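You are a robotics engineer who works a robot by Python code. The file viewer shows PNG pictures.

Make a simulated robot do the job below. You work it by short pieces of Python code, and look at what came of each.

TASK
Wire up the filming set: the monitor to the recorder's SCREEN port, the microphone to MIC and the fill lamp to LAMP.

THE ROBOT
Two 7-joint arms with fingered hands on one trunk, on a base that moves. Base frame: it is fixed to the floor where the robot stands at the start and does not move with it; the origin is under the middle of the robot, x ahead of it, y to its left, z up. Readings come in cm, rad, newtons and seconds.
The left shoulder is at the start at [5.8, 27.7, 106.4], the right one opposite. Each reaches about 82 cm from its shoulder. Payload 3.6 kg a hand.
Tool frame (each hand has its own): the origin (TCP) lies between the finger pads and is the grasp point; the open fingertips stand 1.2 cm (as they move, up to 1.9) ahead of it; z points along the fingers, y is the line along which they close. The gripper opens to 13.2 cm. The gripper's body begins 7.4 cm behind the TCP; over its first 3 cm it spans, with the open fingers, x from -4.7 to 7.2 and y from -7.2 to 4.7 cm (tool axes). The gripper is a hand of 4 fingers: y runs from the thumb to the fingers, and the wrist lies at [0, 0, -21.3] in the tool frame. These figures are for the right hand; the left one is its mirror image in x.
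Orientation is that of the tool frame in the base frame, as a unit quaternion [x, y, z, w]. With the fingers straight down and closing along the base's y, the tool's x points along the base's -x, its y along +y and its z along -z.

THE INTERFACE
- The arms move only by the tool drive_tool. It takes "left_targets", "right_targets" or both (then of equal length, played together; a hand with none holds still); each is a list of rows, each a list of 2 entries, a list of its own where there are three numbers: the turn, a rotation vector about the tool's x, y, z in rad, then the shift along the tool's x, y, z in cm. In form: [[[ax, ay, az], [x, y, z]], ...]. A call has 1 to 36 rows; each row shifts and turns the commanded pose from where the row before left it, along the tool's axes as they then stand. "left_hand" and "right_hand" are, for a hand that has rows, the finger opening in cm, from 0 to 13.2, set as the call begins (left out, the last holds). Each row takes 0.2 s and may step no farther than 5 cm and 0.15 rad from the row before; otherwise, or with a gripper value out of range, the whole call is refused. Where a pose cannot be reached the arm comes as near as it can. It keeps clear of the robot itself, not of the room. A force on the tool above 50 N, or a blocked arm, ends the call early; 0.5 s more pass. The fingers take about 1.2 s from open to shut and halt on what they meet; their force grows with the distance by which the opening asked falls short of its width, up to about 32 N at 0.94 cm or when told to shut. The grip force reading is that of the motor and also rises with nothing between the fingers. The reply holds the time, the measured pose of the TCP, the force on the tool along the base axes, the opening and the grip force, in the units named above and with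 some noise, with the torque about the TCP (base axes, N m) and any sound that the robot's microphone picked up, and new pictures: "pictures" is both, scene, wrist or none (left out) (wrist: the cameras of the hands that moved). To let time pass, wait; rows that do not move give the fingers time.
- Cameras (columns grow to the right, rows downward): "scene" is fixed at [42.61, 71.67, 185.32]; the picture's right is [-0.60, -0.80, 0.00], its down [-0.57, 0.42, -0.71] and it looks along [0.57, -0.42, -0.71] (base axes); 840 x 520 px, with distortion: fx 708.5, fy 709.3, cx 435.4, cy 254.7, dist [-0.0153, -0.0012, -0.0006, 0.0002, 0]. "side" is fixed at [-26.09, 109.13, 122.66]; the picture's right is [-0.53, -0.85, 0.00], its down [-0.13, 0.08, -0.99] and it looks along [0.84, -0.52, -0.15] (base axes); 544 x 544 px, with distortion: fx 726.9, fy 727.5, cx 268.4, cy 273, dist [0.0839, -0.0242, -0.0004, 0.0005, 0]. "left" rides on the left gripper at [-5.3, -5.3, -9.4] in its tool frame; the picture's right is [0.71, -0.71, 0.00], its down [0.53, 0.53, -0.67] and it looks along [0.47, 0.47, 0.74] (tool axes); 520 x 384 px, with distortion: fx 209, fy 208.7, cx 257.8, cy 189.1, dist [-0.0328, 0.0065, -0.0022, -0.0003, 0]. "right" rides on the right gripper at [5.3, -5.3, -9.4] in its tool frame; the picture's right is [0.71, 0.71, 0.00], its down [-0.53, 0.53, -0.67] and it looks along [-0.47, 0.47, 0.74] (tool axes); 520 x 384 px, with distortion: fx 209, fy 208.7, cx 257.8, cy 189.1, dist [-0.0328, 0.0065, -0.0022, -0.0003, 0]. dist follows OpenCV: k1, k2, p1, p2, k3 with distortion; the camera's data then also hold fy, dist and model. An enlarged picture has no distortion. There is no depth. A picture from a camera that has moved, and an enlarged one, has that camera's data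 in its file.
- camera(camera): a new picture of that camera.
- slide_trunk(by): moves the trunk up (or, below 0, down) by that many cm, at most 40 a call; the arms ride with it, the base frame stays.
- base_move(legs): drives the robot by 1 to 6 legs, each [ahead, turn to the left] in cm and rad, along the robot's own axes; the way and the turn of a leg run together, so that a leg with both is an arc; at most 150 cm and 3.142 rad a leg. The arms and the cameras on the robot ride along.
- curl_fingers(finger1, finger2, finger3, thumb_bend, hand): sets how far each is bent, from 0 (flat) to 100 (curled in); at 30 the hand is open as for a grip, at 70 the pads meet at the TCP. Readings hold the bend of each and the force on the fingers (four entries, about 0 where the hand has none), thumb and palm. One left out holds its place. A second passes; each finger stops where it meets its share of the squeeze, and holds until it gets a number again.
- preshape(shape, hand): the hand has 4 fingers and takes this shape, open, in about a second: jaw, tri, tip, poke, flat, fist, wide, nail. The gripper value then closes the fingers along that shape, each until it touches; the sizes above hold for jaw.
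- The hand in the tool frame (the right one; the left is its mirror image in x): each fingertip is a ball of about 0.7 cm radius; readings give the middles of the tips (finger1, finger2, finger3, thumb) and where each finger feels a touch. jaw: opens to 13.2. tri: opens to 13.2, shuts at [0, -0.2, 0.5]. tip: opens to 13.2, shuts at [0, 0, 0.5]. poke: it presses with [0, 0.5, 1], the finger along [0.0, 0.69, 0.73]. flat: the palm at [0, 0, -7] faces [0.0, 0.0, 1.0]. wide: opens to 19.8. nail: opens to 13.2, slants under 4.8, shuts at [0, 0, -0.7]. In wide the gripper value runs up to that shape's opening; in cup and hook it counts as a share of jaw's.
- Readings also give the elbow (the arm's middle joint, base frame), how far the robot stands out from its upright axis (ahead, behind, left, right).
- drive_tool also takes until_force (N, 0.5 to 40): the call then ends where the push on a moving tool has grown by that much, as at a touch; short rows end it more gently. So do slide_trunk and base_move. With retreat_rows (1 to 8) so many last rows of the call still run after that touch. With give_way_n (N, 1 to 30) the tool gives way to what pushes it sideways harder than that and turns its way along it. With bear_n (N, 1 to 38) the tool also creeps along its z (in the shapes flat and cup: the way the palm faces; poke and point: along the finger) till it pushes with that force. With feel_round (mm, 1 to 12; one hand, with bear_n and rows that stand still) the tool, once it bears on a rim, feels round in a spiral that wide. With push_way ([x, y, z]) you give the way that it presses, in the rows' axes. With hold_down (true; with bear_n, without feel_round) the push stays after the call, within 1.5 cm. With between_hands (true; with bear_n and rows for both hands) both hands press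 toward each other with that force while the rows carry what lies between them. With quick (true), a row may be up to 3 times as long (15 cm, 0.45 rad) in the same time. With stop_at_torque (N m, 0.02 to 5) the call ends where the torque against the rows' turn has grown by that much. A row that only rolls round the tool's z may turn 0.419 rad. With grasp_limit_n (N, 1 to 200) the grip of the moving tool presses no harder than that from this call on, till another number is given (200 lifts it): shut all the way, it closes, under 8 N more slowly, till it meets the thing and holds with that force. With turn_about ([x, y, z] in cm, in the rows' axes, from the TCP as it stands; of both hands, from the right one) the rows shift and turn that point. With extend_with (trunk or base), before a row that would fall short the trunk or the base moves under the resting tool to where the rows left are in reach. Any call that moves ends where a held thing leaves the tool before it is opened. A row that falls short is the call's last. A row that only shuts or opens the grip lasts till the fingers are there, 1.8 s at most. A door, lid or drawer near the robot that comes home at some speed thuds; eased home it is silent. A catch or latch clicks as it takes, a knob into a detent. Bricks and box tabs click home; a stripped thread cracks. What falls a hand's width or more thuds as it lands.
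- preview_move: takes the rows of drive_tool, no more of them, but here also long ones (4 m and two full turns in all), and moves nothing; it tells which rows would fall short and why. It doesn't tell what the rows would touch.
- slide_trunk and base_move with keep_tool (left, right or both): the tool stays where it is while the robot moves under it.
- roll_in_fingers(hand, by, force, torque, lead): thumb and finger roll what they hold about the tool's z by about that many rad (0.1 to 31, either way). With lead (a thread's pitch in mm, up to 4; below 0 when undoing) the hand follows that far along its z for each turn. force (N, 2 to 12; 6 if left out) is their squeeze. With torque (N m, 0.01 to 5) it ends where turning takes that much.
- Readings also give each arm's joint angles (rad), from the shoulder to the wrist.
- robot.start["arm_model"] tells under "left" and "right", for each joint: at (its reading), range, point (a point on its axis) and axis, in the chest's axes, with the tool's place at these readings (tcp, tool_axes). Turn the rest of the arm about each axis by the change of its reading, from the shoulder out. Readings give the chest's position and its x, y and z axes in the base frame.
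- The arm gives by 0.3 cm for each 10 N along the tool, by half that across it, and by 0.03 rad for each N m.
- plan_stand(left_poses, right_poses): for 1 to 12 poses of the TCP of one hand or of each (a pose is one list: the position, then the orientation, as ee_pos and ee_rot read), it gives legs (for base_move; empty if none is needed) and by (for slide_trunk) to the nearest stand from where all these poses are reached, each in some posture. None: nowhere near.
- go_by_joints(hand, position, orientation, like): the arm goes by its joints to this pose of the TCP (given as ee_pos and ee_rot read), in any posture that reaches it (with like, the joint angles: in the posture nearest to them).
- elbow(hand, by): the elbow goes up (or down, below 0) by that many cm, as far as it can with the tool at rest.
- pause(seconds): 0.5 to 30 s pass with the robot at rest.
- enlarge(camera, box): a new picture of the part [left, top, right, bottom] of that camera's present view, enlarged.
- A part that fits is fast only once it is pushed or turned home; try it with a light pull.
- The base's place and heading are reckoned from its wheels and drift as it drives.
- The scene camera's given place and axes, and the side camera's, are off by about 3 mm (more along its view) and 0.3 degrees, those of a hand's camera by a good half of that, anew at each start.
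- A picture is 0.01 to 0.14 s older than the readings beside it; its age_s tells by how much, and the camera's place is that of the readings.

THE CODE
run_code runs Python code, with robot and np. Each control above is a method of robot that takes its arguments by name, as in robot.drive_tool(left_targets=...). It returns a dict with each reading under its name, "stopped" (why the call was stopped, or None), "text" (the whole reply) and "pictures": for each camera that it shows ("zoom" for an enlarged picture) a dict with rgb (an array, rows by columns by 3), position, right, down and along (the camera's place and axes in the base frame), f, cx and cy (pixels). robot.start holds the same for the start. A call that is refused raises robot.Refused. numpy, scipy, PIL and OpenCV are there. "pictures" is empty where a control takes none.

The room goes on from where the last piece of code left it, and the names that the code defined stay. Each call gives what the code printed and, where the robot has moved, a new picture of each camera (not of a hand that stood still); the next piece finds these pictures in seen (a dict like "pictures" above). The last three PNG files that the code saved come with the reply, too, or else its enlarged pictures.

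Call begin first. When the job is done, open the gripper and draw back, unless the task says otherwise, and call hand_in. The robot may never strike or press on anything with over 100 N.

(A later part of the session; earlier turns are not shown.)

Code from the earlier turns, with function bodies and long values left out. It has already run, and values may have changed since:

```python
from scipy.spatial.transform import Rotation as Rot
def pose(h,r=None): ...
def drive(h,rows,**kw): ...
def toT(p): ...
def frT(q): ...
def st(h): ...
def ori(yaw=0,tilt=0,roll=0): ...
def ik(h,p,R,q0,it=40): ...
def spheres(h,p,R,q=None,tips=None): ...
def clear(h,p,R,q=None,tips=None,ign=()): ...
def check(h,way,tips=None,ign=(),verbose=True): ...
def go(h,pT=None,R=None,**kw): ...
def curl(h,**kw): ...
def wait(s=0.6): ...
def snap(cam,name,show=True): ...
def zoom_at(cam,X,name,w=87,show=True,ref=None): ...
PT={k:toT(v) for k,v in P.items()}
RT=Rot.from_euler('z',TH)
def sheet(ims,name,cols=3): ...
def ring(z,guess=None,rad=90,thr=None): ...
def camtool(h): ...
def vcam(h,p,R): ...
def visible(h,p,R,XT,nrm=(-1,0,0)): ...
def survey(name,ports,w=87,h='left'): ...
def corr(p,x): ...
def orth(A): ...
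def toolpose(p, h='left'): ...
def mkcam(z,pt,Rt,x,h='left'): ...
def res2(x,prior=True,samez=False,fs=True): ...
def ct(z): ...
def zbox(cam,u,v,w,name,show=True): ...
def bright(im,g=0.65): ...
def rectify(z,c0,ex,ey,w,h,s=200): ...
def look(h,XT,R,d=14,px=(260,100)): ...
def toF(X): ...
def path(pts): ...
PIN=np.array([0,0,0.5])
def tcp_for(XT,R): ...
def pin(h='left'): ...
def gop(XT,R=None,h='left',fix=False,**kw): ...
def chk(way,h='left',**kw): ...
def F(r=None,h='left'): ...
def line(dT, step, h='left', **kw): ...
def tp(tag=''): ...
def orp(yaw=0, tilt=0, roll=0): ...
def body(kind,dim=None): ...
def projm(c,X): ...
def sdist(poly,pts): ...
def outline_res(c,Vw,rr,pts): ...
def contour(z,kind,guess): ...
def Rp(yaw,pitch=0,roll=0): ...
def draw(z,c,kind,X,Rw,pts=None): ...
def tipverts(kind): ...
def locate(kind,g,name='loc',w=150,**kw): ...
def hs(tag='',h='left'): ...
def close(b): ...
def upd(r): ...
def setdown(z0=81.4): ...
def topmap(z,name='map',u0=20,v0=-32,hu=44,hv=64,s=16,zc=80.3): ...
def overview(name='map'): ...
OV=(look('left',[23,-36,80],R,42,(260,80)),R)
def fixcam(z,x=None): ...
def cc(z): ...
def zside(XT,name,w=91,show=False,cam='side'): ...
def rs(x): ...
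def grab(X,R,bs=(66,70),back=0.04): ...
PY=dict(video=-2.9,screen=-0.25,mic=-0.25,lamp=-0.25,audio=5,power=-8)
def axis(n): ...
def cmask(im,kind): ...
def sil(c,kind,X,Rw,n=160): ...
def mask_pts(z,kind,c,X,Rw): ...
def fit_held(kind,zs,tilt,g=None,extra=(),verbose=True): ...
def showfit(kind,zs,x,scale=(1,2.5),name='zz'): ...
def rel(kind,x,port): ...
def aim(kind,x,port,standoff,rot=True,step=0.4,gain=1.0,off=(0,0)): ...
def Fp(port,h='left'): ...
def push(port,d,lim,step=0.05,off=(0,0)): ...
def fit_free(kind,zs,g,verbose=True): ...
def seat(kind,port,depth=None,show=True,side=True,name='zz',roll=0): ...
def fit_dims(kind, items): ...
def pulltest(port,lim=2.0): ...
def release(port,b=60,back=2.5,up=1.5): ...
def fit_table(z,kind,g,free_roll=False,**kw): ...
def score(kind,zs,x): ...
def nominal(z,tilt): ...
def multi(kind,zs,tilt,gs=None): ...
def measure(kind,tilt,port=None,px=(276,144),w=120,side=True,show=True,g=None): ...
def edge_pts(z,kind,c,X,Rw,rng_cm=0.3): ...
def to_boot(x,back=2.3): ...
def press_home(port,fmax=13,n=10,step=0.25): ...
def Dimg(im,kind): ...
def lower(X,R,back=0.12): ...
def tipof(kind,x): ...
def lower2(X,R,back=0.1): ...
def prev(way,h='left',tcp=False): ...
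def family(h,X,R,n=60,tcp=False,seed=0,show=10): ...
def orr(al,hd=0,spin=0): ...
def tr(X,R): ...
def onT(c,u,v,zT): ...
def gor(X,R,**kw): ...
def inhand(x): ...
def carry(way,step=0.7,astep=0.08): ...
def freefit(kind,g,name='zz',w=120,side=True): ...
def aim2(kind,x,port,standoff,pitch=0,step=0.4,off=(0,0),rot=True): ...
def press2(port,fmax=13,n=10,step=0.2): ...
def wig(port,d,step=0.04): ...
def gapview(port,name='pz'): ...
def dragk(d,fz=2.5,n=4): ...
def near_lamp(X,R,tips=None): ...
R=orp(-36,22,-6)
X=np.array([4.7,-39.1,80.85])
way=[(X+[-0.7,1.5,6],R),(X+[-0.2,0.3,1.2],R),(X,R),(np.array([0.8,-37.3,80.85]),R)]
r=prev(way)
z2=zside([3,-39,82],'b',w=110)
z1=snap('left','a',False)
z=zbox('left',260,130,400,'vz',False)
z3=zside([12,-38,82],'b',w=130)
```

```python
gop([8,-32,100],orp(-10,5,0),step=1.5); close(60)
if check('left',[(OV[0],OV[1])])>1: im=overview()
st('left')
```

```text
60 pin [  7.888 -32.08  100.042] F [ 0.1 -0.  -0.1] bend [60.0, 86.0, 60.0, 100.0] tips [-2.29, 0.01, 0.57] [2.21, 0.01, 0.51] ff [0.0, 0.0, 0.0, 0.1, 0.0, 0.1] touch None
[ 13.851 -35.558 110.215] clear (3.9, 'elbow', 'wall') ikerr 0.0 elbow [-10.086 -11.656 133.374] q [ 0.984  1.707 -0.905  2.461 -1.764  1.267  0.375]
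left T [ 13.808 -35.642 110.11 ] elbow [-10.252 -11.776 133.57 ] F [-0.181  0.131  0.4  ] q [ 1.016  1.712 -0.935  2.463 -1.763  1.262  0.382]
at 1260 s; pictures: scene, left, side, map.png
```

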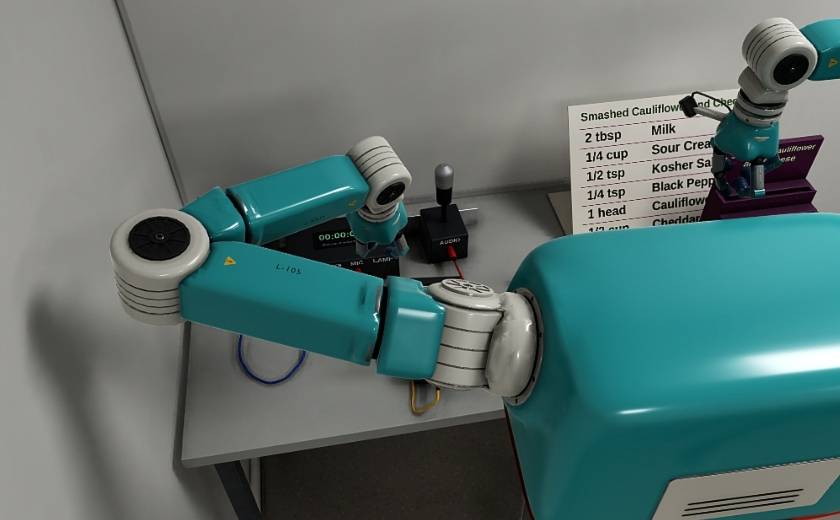

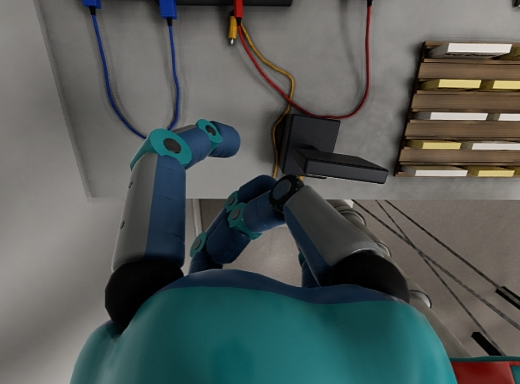

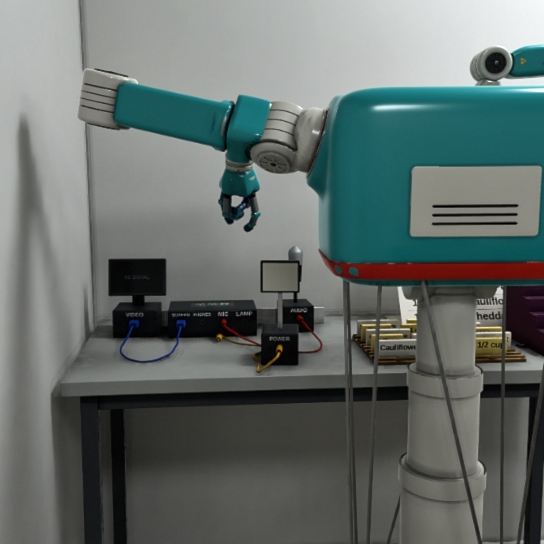

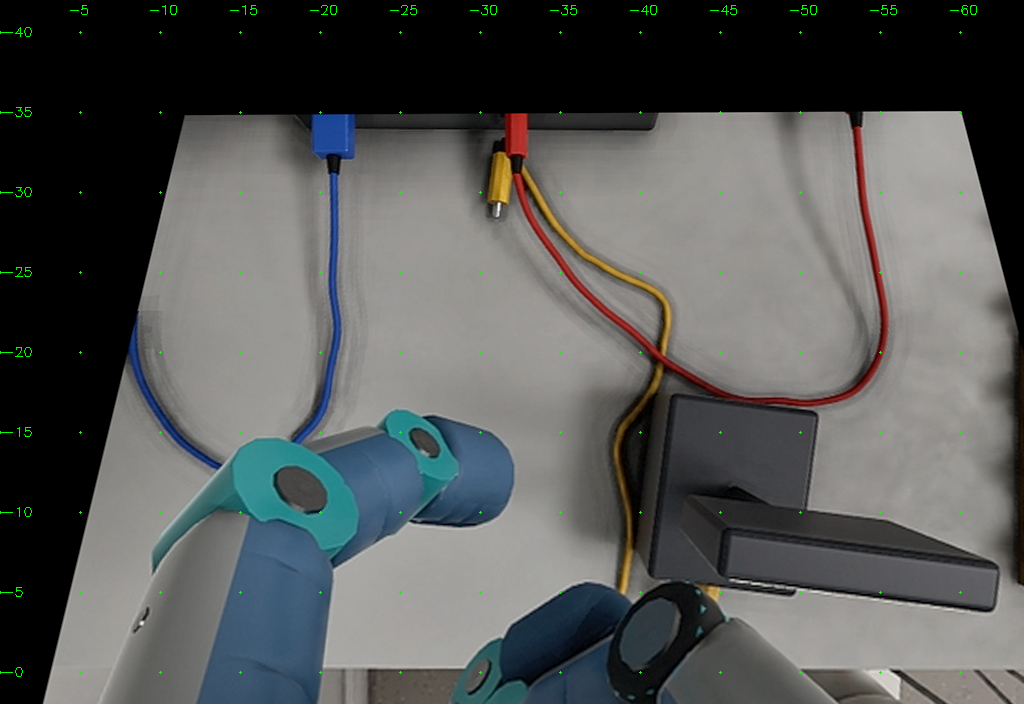

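```python
close(70)
def near_lamp(X,R,tips=None):
    out=[]; Rl=Rp(PY['power']).inv()
    for n,c,r_ in spheres('left',frT(tcp_for(X,R)),R,None,tips):
        q=Rl.apply(c-PT['power'])
        for b,lo,hi in [('base',(0,-4.0,-4),(10.1,4.0,2.8)),('plug',(-2.95,-0.62,-0.62),(0,0.62,0.62)),('head',(4.0,-4.3,10.9),(5.8,4.3,18.2))]:
            out.append((round(float(np.linalg.norm(np.maximum(0,np.maximum(np.array(lo)-q,q-np.array(hi))))-r_),2),n,b))
    return sorted(out)
X=np.array([14.2,-39.2,80.9]); R=orp(-96,36,0)
print(near_lamp(X,R)[:4],near_lamp(X+[0,0,2],R)[:3])
way=[([13,-35,96],orp(-60,15,0)),(X+[0,2.5,6],R),(X+[0,0.3,1.5],R),(X,R),([13.5,-35.5,80.9],orp(-90,30,0)),([11.5,-30,80.9],orp(-75,10,0)),([7,-22,80.9],orp(-62,0,0))]
chk(way,ign=('table','lampb')); r=prev(way)
p=snap('left','v',False); z=zoom_at('left',frT([14,-39,80.3]),'a',w=90,show=False,ref=p); im=topmap(z,'map',u0=14,v0=-39,hu=10,hv=10,s=64)
```

```text
70 pin [ 13.991 -35.632 109.637] F [-0.2  0.2 -0.2] bend [70.0, 86.0, 70.0, 100.0] tips [-0.7, -0.02, 0.58] [0.74, 0.01, 0.56] ff [0.1, 0.0, 0.0, 0.0, 0.0, 0.0] touch None
[(0.29, 'kn3', 'base'), (0.52, 'tip0', 'base'), (0.53, 'tip2', 'base'), (1.3, 'px3', 'base')] [(0.52, 'tip0', 'base'), (0.53, 'tip2', 'base'), (0.55, 'kn3', 'base')]
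[ 12.935 -34.888  96.483] clear (2.5, 'kn3', 'lamph') ikerr 0.0 elbow [ -8.83  -11.374 128.243] q [ 0.763  1.588 -1.126  2.189 -1.687  0.931 -0.186]
[ 14.231 -36.408  87.305] clear (2.4, 'kn3', 'lamph') ikerr 0.02 elbow [ -6.824 -13.035 119.328] q [ 0.564  1.314 -1.086  1.67  -1.095  0.895 -1.537]
[ 14.231 -38.608  82.805] clear (3.5, 'palm', 'lamph') ikerr 0.0 elbow [ -5.685 -14.665 116.02 ] q [ 0.553  1.193 -1.13   1.588 -1.157  0.84  -1.538]
[ 14.231 -38.908  81.305] clear (3.3, 'kn3', 'lamps') ikerr 0.0 elbow [ -5.475 -15.219 114.972] q [ 0.544  1.156 -1.139  1.547 -1.164  0.83  -1.558]
[ 13.5   -35.25   81.333] clear (5.4, 'cam', 'lamph') ikerr 0.0 elbow [ -6.776 -13.652 117.302] q [ 0.537  1.256 -1.181  1.631 -1.257  0.74  -1.398]
[ 11.478 -29.916  81.392] clear (5.4, 'elbow', 'wall') ikerr 0.0 elbow [ -6.807 -12.65  121.075] q [ 0.644  1.37  -1.355  1.838 -1.815  0.753 -0.602]
[  7.  -22.   81.4] clear (4.0, 'elbow', 'wall') ikerr 0.0 elbow [ -9.724 -11.156 123.685] q [ 0.576  1.499 -1.382  1.876 -1.915  0.789 -0.368]
7 rows: every row is in reach
left fingertips at the last pose, as now bent (base frame): [[110.7, 45.7, 80.9], [110.1, 45.1, 83.6], [109.3, 45.7, 80.9], [110.0, 48.1, 85.3]]
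at 1261 s; pictures: scene, left, side, map.png
```

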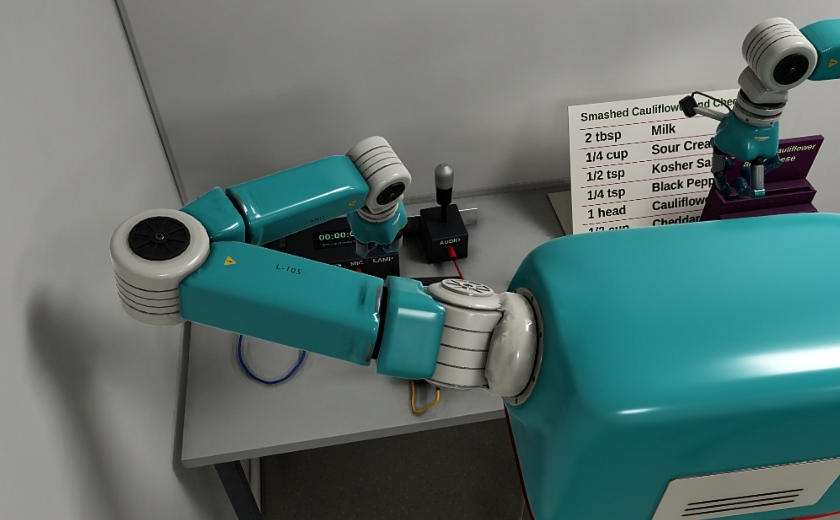

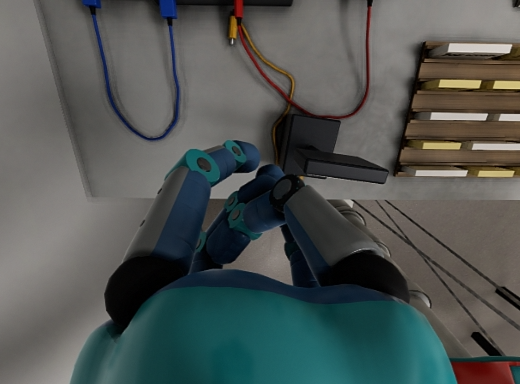

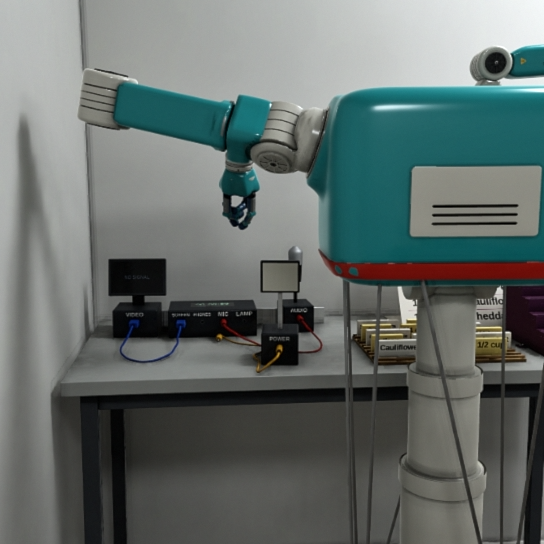

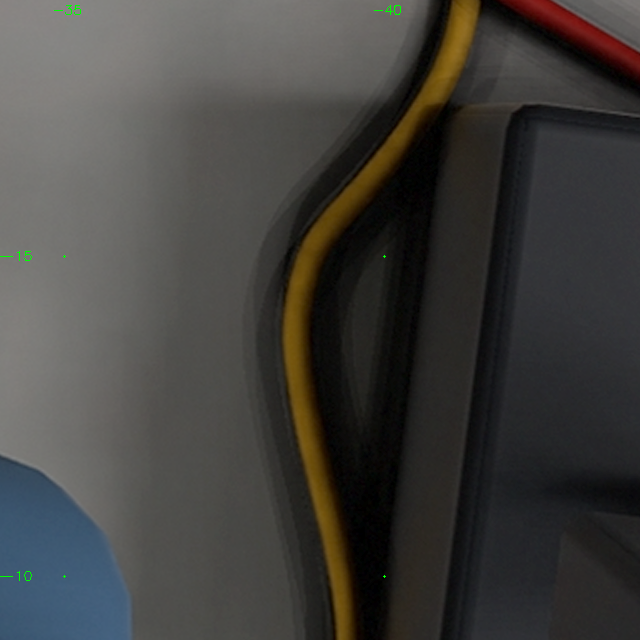

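```python
X=np.array([13.9,-39.35,80.9])
gop([12.5,-34.5,96],orp(-60,15,0),step=1.2,astep=0.07); gop(X+[0,2.5,6],R,step=0.9,astep=0.06); gop(X+[0,0.5,1.5],R,step=0.4,until_force=3.5); wait(0.6); hs('above'); st('left')
p=snap('left','tmp',False); pt,Rt=toolpose(p)[:2]; now=toT(pt+Rt.apply(PIN))
line([X[0]-now[0],X[1]-now[1],X[2]+0.7-now[2]],0.08,until_force=2.5); wait(0.5); hs('near')
if np.linalg.norm(F())<1.2:
    line([0,0,-1.0],0.05,until_force=1.8); wait(0.5); hs('down')
z2=zside(pin()+[0,1,2],'b',w=80); z1=zbox('left',265,150,200,'a',False); sheet([z1['rgb'],z2['rgb']],'zz')
```

```text
above pin [ 14.076 -38.798  82.403] F [ 0.  -0.2  0.2] bend [70.0, 86.0, 70.0, 100.0] tips [-0.7, -0.02, 0.58] [0.75, 0.03, 0.47] ff [0.0, 0.1, 0.1, 0.0, 0.0, 0.1] touch None
left T [ 14.105 -38.509  82.81 ] elbow [ -6.193 -14.939 116.14 ] F [-0.458  0.663  0.1  ] q [ 0.531  1.192 -1.103  1.599 -1.187  0.845 -1.52 ]
near pin [ 13.833 -39.522  81.543] F [0.  0.2 0.2] bend [70.0, 86.0, 70.0, 100.0] tips [-0.7, -0.02, 0.58] [0.75, 0.03, 0.47] ff [0.0, 0.1, 0.0, 0.0, 0.0, 0.0] touch None
STOPPED: stopped in row 14 (left hand): the force on the tool changed by as much as was asked; the comma
down pin [ 13.871 -39.423  80.883] F [-0.2  0.2  0.2] bend [70.0, 86.0, 70.0, 100.0] tips [-0.72, 0.04, 0.48] [0.6, -0.01, 0.48] ff [0.1, 0.0, 0.8, 0.1, 0.0, 0.0] touch [None, None, [0.62, 0.36, 1.29], None]
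at 1278 s; pictures: scene, left, side, zz.png
```

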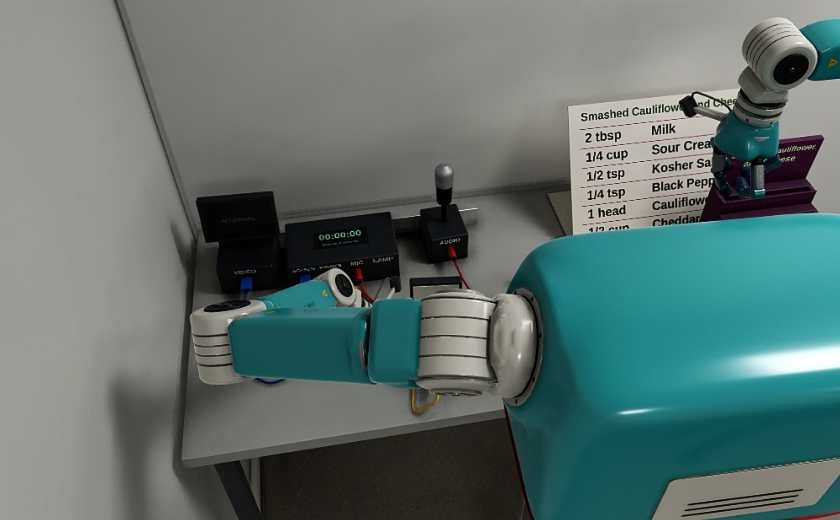

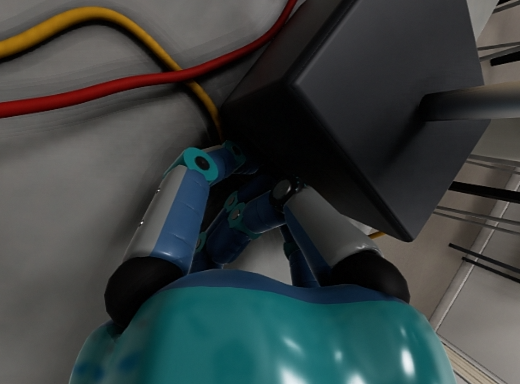

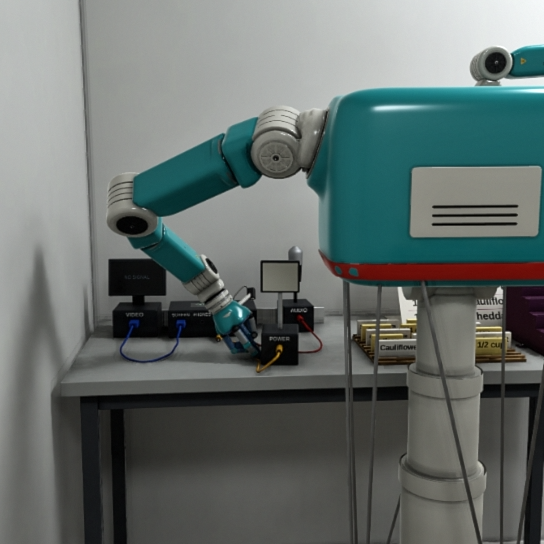

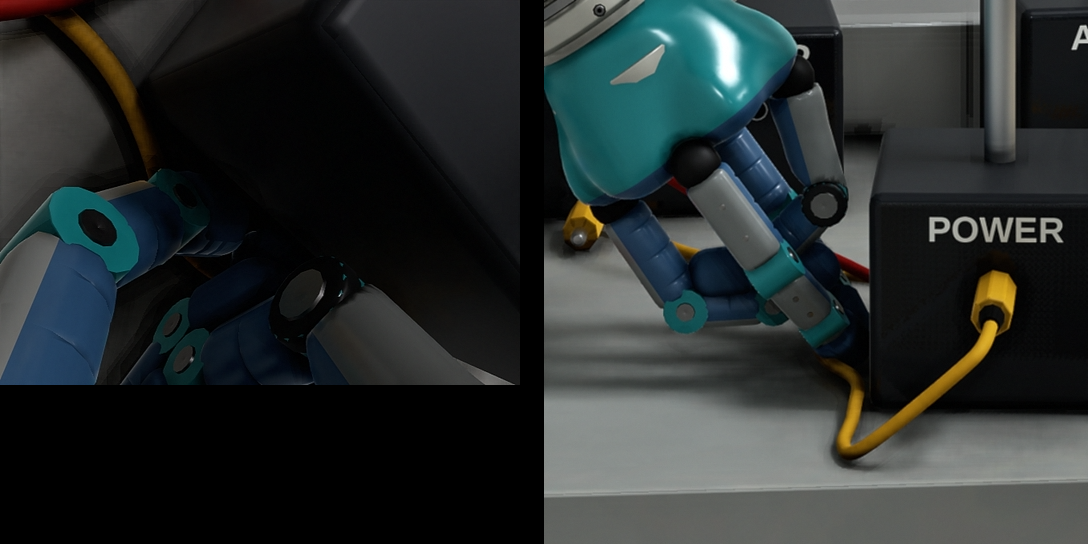

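```python
line([0,0,0.06],0.06)
line([-0.4,2.0,0],0.2,until_force=4.0); wait(0.5); hs('s')
line([-0.4,2.0,0],0.25,until_force=4.0); wait(0.5); hs('s')
def sweep_to(X,R,step=0.3,astep=0.03):
    # horizontal move of the pinch point, turning about it; keeps the commanded height
    p,R0_=pose('left'); P0=p+R0_.apply(PIN); d=RT.apply(np.r_[np.array(X[:2])-toT(P0)[:2],0]); rv=(R0_.inv()*R).as_rotvec()
    n=max(1,int(np.ceil(np.linalg.norm(d)/step)),int(np.ceil(np.linalg.norm(rv)/astep))); rows=[]; Rk=R0_
    for i in range(n):
        Rn=Rk*Rot.from_rotvec(rv/n); dp=d/n+Rk.apply(PIN)-Rn.apply(PIN); rows.append([list(map(float,rv/n)),list(map(float,Rk.inv().apply(dp)))]); Rk=Rn
    r=drive('left',rows,until_force=4.5); wait(0.5); hs('sw'); return r
sweep_to([12.3,-32.5],orp(-85,22,0)); sweep_to([11.3,-29.5],orp(-75,10,0))
z2=zside([18,-32,82],'b',w=130); z1=snap('left','a',False); sheet([z1['rgb'],z2['rgb']],'zz')
```

```text
s pin [ 13.337 -37.616  80.973] F [0.3 0.2 0.1] bend [70.0, 86.0, 70.0, 100.0] tips [-0.72, 0.04, 0.48] [0.71, 0.03, 0.46] ff [0.1, 0.0, 0.0, 0.0, 0.0, 0.0] touch None
s pin [ 12.88  -35.419  81.013] F [-0.6 -0.1  0.1] bend [70.0, 86.0, 70.0, 100.0] tips [-0.72, 0.04, 0.48] [0.71, 0.03, 0.46] ff [0.0, 0.1, 0.1, 0.0, 0.0, 0.0] touch None
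sw pin [ 12.267 -32.604  80.877] F [-0.2 -0.4  0.7] bend [70.0, 86.0, 70.0, 100.0] tips [-0.72, 0.04, 0.48] [0.71, 0.03, 0.46] ff [0.1, 0.1, 0.6, 0.1, 0.1, 0.0] touch [None, None, [0.64, 0.43, 1.27], None]
sw pin [ 11.39  -29.375  80.878] F [-0.1 -0.8  0.6] bend [70.0, 86.0, 70.0, 100.0] tips [-0.72, 0.04, 0.48] [0.63, -0.04, 0.53] ff [0.1, 0.0, 0.1, 0.1, 0.0, 0.0] touch None
at 1291 s; pictures: scene, left, side, zz.png
```

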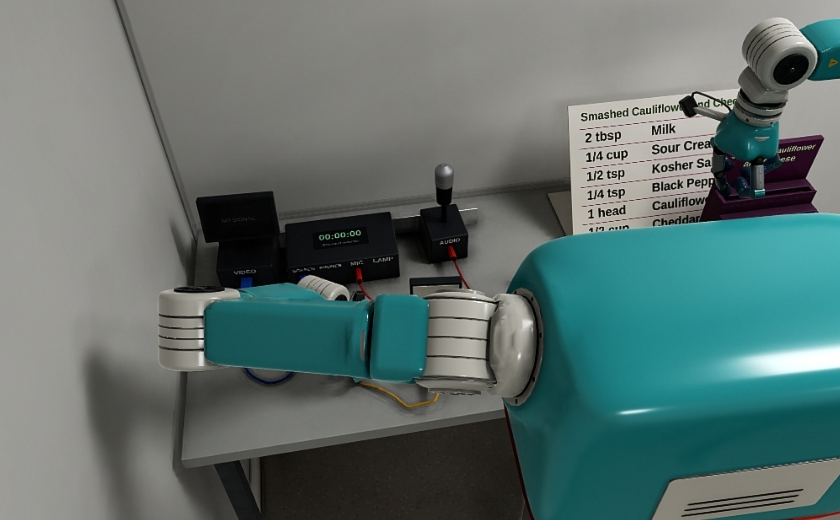

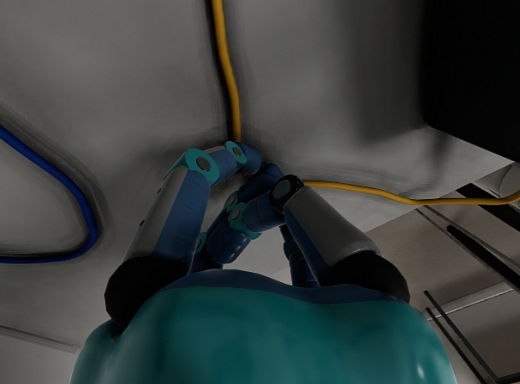

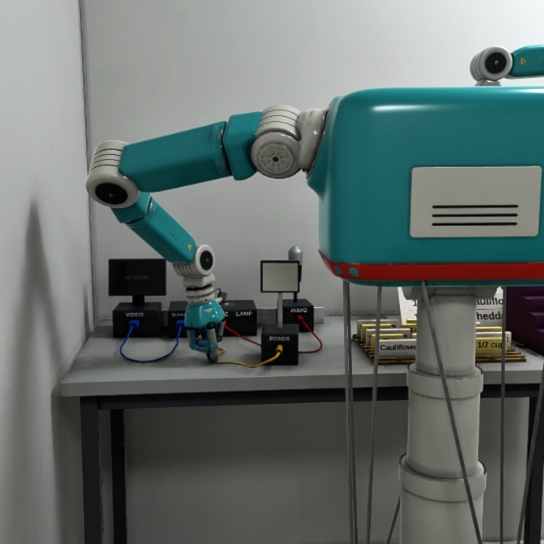

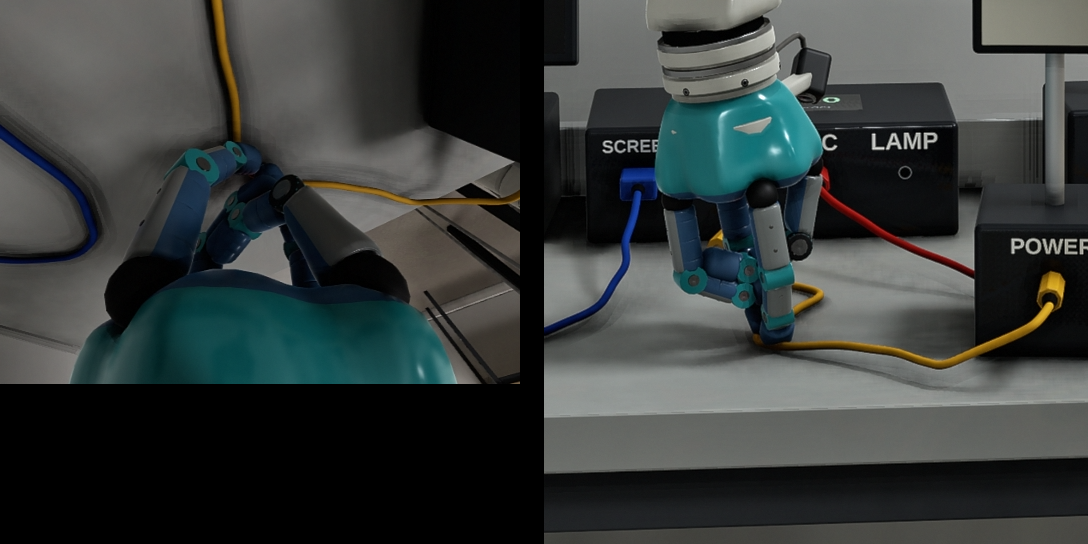

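```python
line([0,0,0.04],0.04)
sweep_to([8.8,-26],orp(-62,3,0))
if np.linalg.norm(F())<2.5: sweep_to([6.3,-23],orp(-52,0,0))
st('left')
z2=zside([18,-30,82],'b',w=130); z1=snap('left','a',False); sheet([z1['rgb'],z2['rgb']],'zz')
```

```text
sw pin [  8.568 -26.054  81.011] F [-0.3 -1.3  0.2] bend [70.0, 86.0, 70.0, 100.0] tips [-0.63, -0.04, 0.5] [0.7, 0.02, 0.65] ff [0.0, 0.0, 0.1, 0.0, 0.0, 0.1] touch None
sw pin [  6.541 -23.225  81.05 ] F [-0.1 -3.9  2.4] bend [71.0, 86.0, 68.0, 100.0] tips [-0.5, -0.02, 0.3] [0.97, 0.07, 0.66] ff [0.0, 0.0, 0.1, 0.1, 0.0, 0.0] touch None
left T [  6.542 -23.224  81.55 ] elbow [-10.317 -10.829 122.92 ] F [ 0.243 -3.932  2.   ] q [ 0.496  1.494 -1.276  1.923 -1.958  0.841 -0.15 ]
at 1299 s; pictures: scene, left, side, zz.png
```

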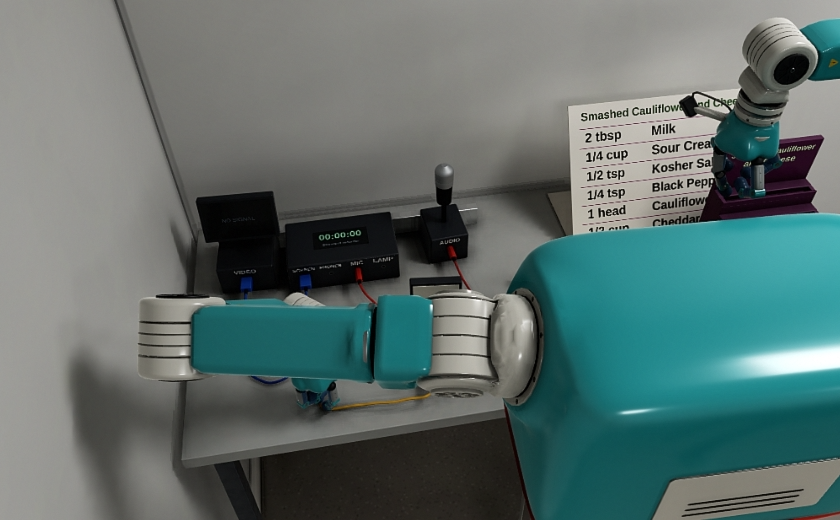

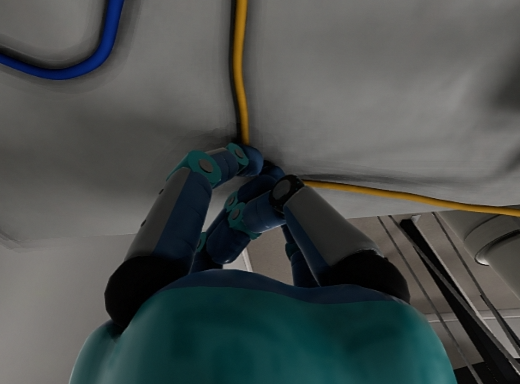

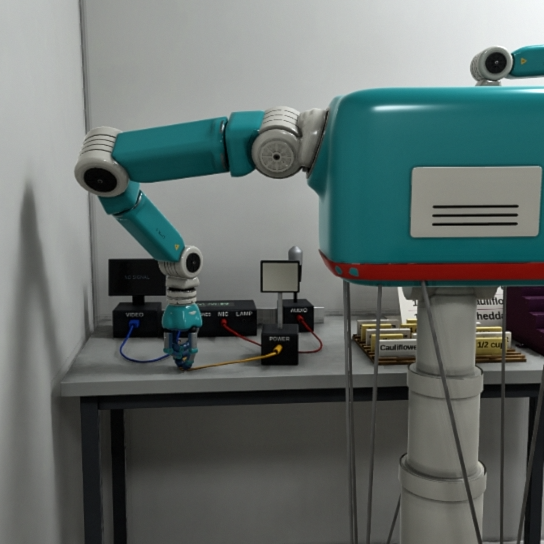

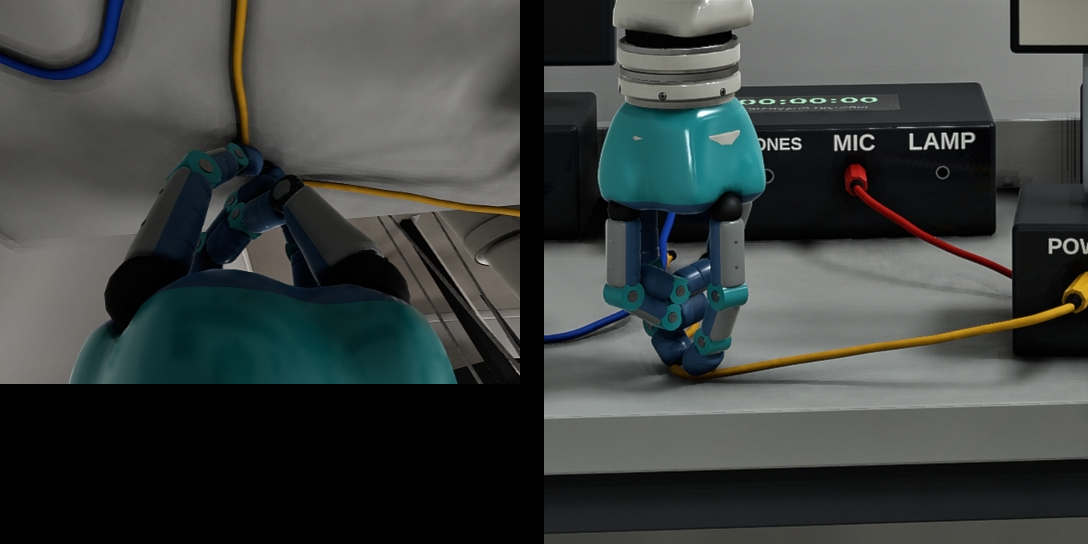

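```python
line([0,-0.6,0.0],0.15); wait(0.5); hs('b1')
line([0.6,-1.4,0.03],0.15); wait(0.5); hs('b2')
line([0.8,-1.2,0.1],0.15); wait(0.5); hs('b3')
line([0.3,-0.5,0.6],0.1); line([0,0,3],0.4); wait(0.5)
z2=zside(PT['power']+[0,0,2],'b',w=90); z3=zside([18,-28,82],'c',w=130); sheet([z2['rgb'],z3['rgb']],'zz')
gop([9,-31,99],orp(-10,5,0),step=1.5); close(60)
if check('left',[(OV[0],OV[1])])>1: im=overview()
```

```text
b1 pin [  6.512 -23.576  81.04 ] F [-0.7 -1.   2.7] bend [71.0, 86.0, 69.0, 100.0] tips [-0.69, -0.02, 0.48] [0.73, -0.04, 0.62] ff [0.0, 0.0, 0.1, 0.1, 0.1, 0.0] touch None
b2 pin [  7.1   -25.073  80.97 ] F [-0.6  0.8  1.8] bend [71.0, 86.0, 70.0, 100.0] tips [-0.46, 0.06, 0.35] [0.72, -0.03, 0.53] ff [0.0, 0.1, 0.1, 0.0, 0.0, 0.1] touch None
b3 pin [  7.866 -26.175  80.97 ] F [ 0.1 -0.7  0. ] bend [70.0, 86.0, 70.0, 100.0] tips [-0.63, -0.07, 0.51] [0.72, -0.03, 0.53] ff [0.0, 0.0, 0.0, 0.0, 0.0, 0.0] touch None
60 pin [  9.097 -31.02   98.992] F [-0.1  0.1 -0.1] bend [61.0, 86.0, 60.0, 100.0] tips [-2.32, -0.04, 0.42] [2.31, 0.01, 0.47] ff [0.0, 0.0, 0.0, 0.0, 0.0, 0.0] touch None
[ 13.851 -35.558 110.215] clear (3.8, 'elbow', 'wall') ikerr 0.0 elbow [-10.045 -11.595 133.144] q [ 0.966  1.7   -0.881  2.459 -1.764  1.276  0.374]
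at 1317 s; pictures: scene, left, side, zz.png, map.png
```

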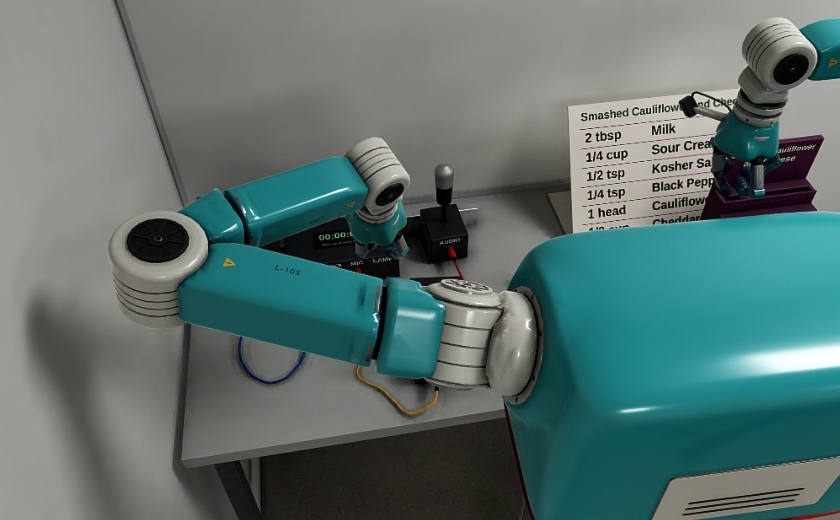

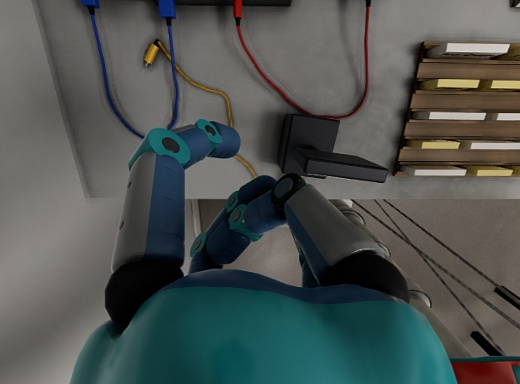

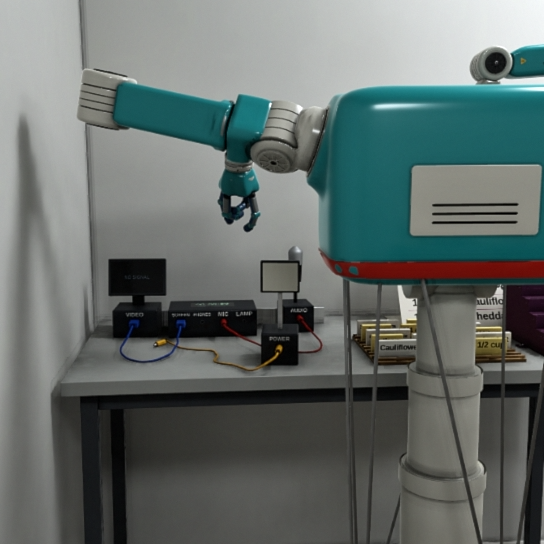

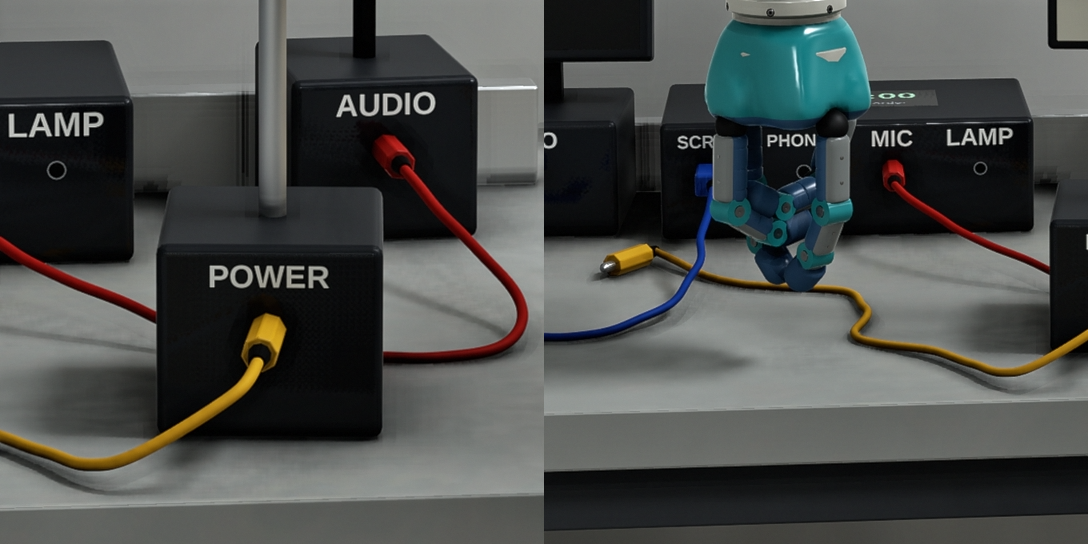

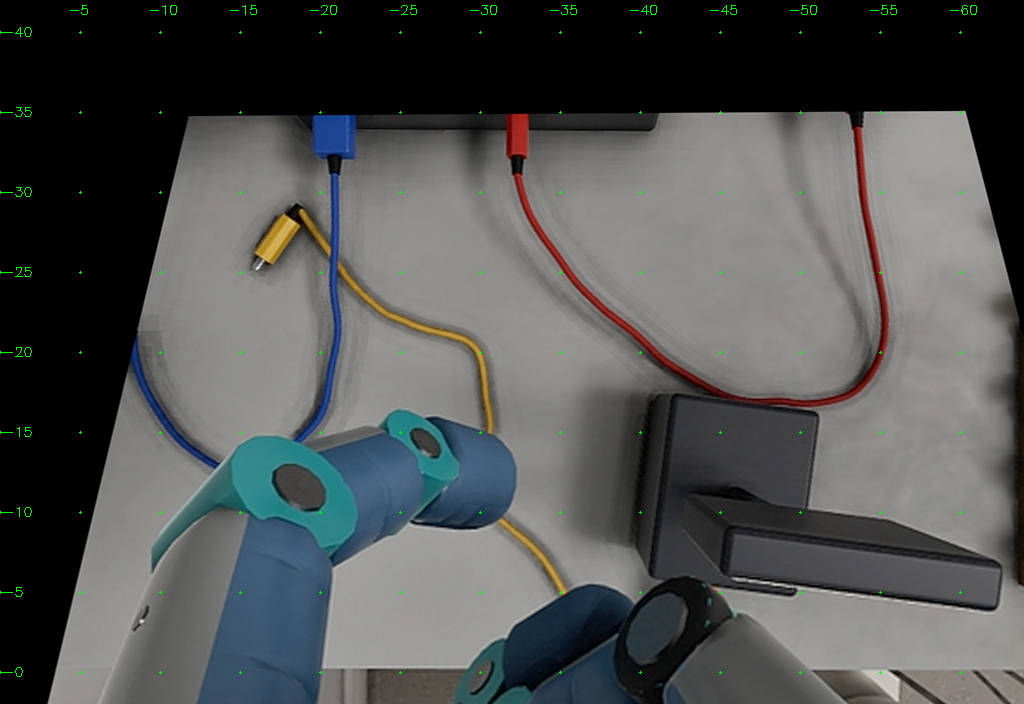

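```python
close(72)
way=[([15,-30.4,92],orp(0,3)),([17,-30.35,82.2],orp(0,3)),([2,-35,80.9],orp(10,3))]
w=chk(way,ign=('table',)); r=prev(way)
if w>1 and 'every row' in r['text']:
    gop([14,-31,90],orp(0,3),step=1.5); wait(0.6)
    z=zbox('left',270,130,330,'vz',False); im2=topmap(z,'map',u0=18,v0=-28,hu=18,hv=24,s=40)
```

```text
72 pin [ 13.962 -35.426 109.757] F [ 0.  -0.2 -0.1] bend [71.0, 86.0, 71.0, 100.0] tips [-0.71, -0.01, 0.39] [0.59, -0.07, 0.45] ff [0.1, 0.0, 0.1, 0.1, 0.1, 0.1] touch None
[ 14.974 -30.4    92.499] clear (3.1, 'kn2', 'lamph') ikerr 0.0 elbow [ -6.284 -12.396 124.145] q [ 0.72   1.426 -1.085  2.011 -1.835  1.19   0.85 ]
[ 16.974 -30.35   82.699] clear (3.8, 'wrist', 'lamph') ikerr 0.0 elbow [ -4.222 -14.786 117.826] q [ 0.649  1.212 -1.166  1.739 -1.971  1.067  0.786]
[  1.974 -35.005  81.399] clear (1.4, 'wrist', 'lamph') ikerr 0.0 elbow [-10.065 -12.441 116.809] q [ 0.385  1.292 -1.206  2.22  -2.389  1.119  1.405]
3 rows: every row is in reach
left fingertips at the last pose, as now bent (base frame): [[99.6, 37.0, 81.0], [99.9, 36.3, 83.6], [99.3, 35.9, 81.0], [97.0, 37.2, 85.1]]
at 1322 s; pictures: scene, left, side, map.png
```

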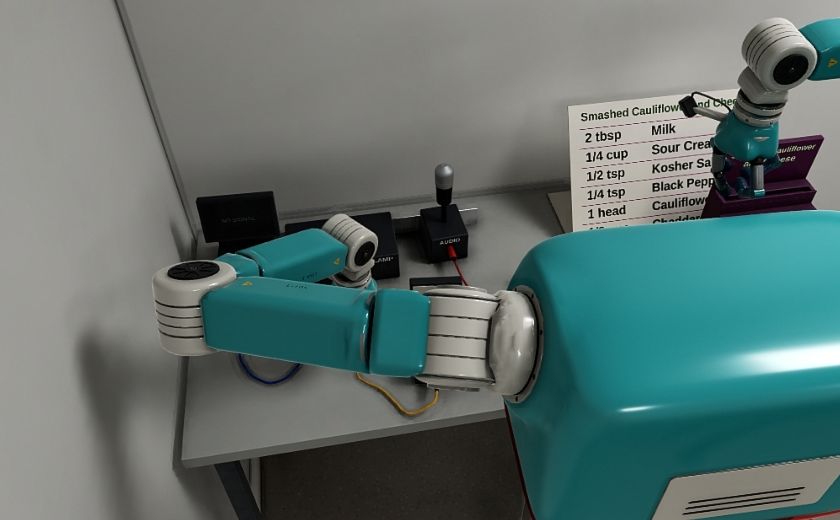

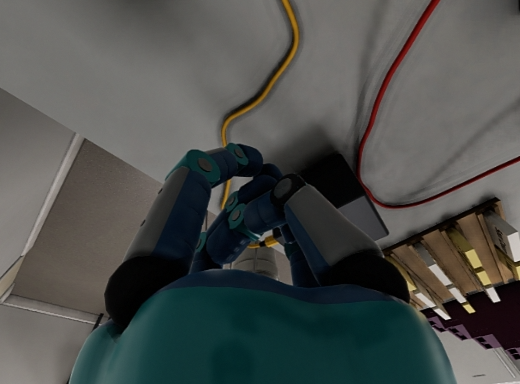

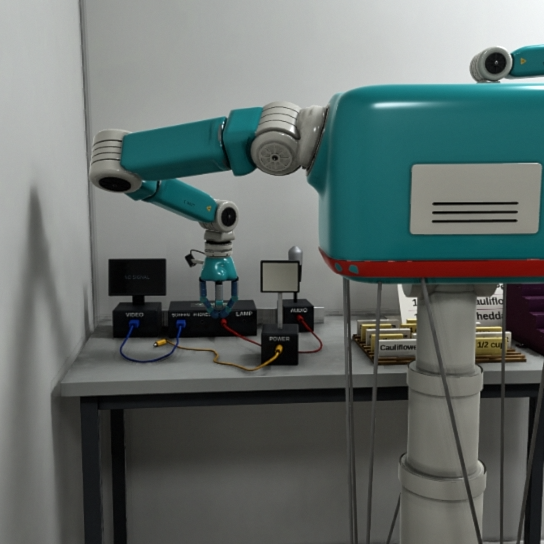

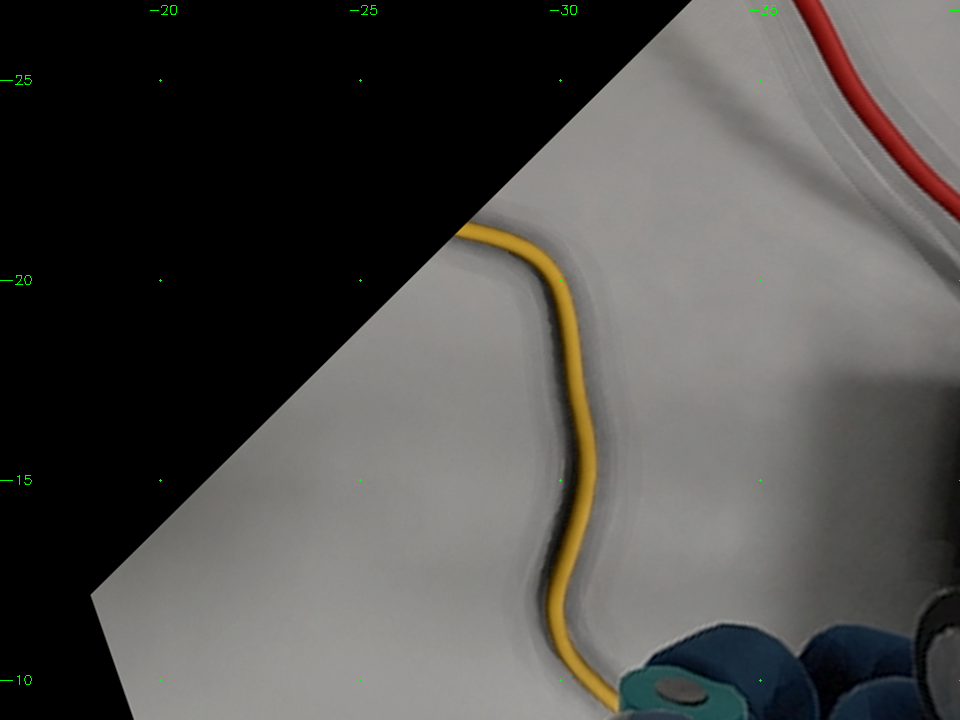

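```python
import inspect
hs('now'); st('left')
print(pin())
r=robot.camera(camera='left'); r2=robot.camera(camera='scene')
from PIL import Image
Image.fromarray(r['pictures']['left']['rgb']).save('l.png')
Image.fromarray(r2['pictures']['scene']['rgb']).save('s.png')
zside(np.array([17,-30.5,80.5]),'zs',w=200,show=True)
```

```text
now pin [ 14.079 -31.072  89.941] F [-0.3 -0.  -0. ] bend [71.0, 86.0, 71.0, 100.0] tips [-0.71, -0.01, 0.39] [0.59, -0.07, 0.45] ff [0.0, 0.0, 0.1, 0.0, 0.0, 0.0] touch None
left T [ 14.055 -31.072  90.44 ] elbow [ -6.468 -12.872 123.03 ] F [-0.331  1.068 -0.4  ] q [ 0.674  1.396 -1.094  2.021 -1.897  1.168  0.88 ]
[ 14.079 -31.072  89.941]
at 1322 s; pictures: l.png, s.png, zs.png
```

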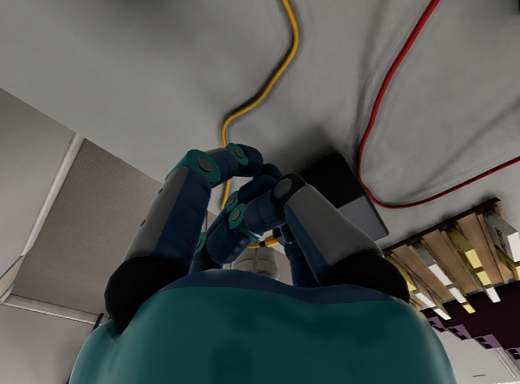

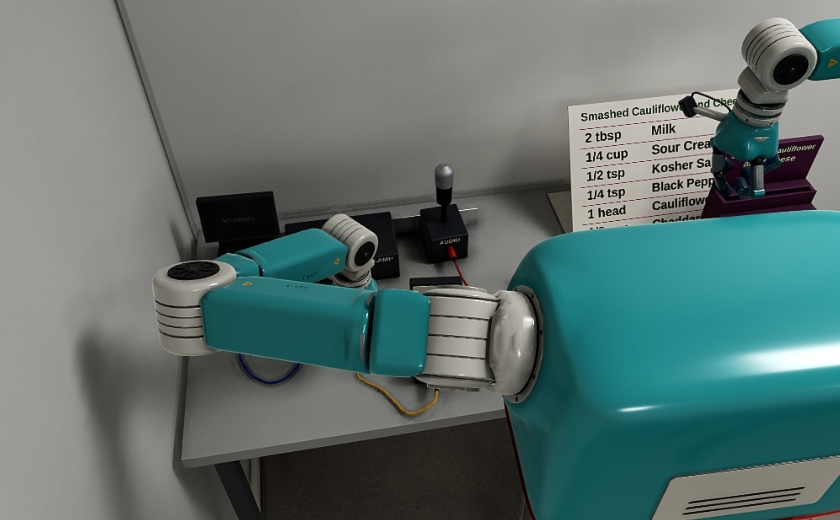

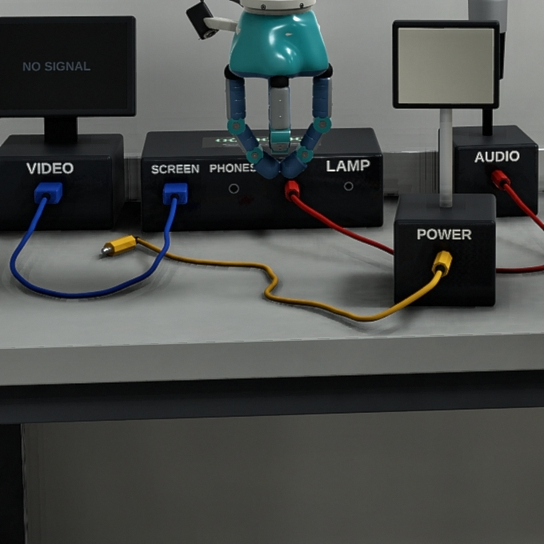

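```python
import dis
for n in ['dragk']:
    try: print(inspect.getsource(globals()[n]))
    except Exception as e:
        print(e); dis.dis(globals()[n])
```

```text
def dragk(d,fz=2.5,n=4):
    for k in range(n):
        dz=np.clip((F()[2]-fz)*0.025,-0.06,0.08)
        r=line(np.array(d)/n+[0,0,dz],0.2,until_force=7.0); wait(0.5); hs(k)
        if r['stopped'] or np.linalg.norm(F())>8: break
at 1322 s; pictures: none, as the robot has not moved
```

```python
R_=orp(5,3)
chk([([17,-30.5,84],R_),([17,-30.5,80.8],R_)])
gop([17,-30.5,84],R_,step=1.0); wait(0.5); hs()
p=snap('left','lf',False)
z=zbox('left',260,100,300,'lz',False)
im=topmap(z,'map',u0=20,v0=-30,hu=20,hv=24,s=36)
zside(np.array([17,-30.5,81.5]),'zs',w=100,show=True)
```

```text
[ 16.974 -30.502  84.499] clear (3.4, 'tip0', 'table') ikerr 0.0 elbow [ -4.452 -14.572 118.73 ] q [ 0.649  1.233 -1.134  1.776 -1.963  1.105  0.881]
[ 16.974 -30.502  81.299] clear (0.2, 'tip0', 'table') ikerr 0.0 elbow [ -4.212 -15.387 116.821] q [ 0.622  1.172 -1.158  1.695 -2.003  1.057  0.865]
 pin [ 16.924 -30.504  83.971] F [ 0.1  0.3 -0.1] bend [71.0, 86.0, 71.0, 100.0] tips [-0.71, -0.01, 0.39] [0.59, -0.07, 0.45] ff [0.0, 0.0, 0.0, 0.1, 0.0, 0.1] touch None
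at 1324 s; pictures: scene, left, side, map.png, zs.png
```

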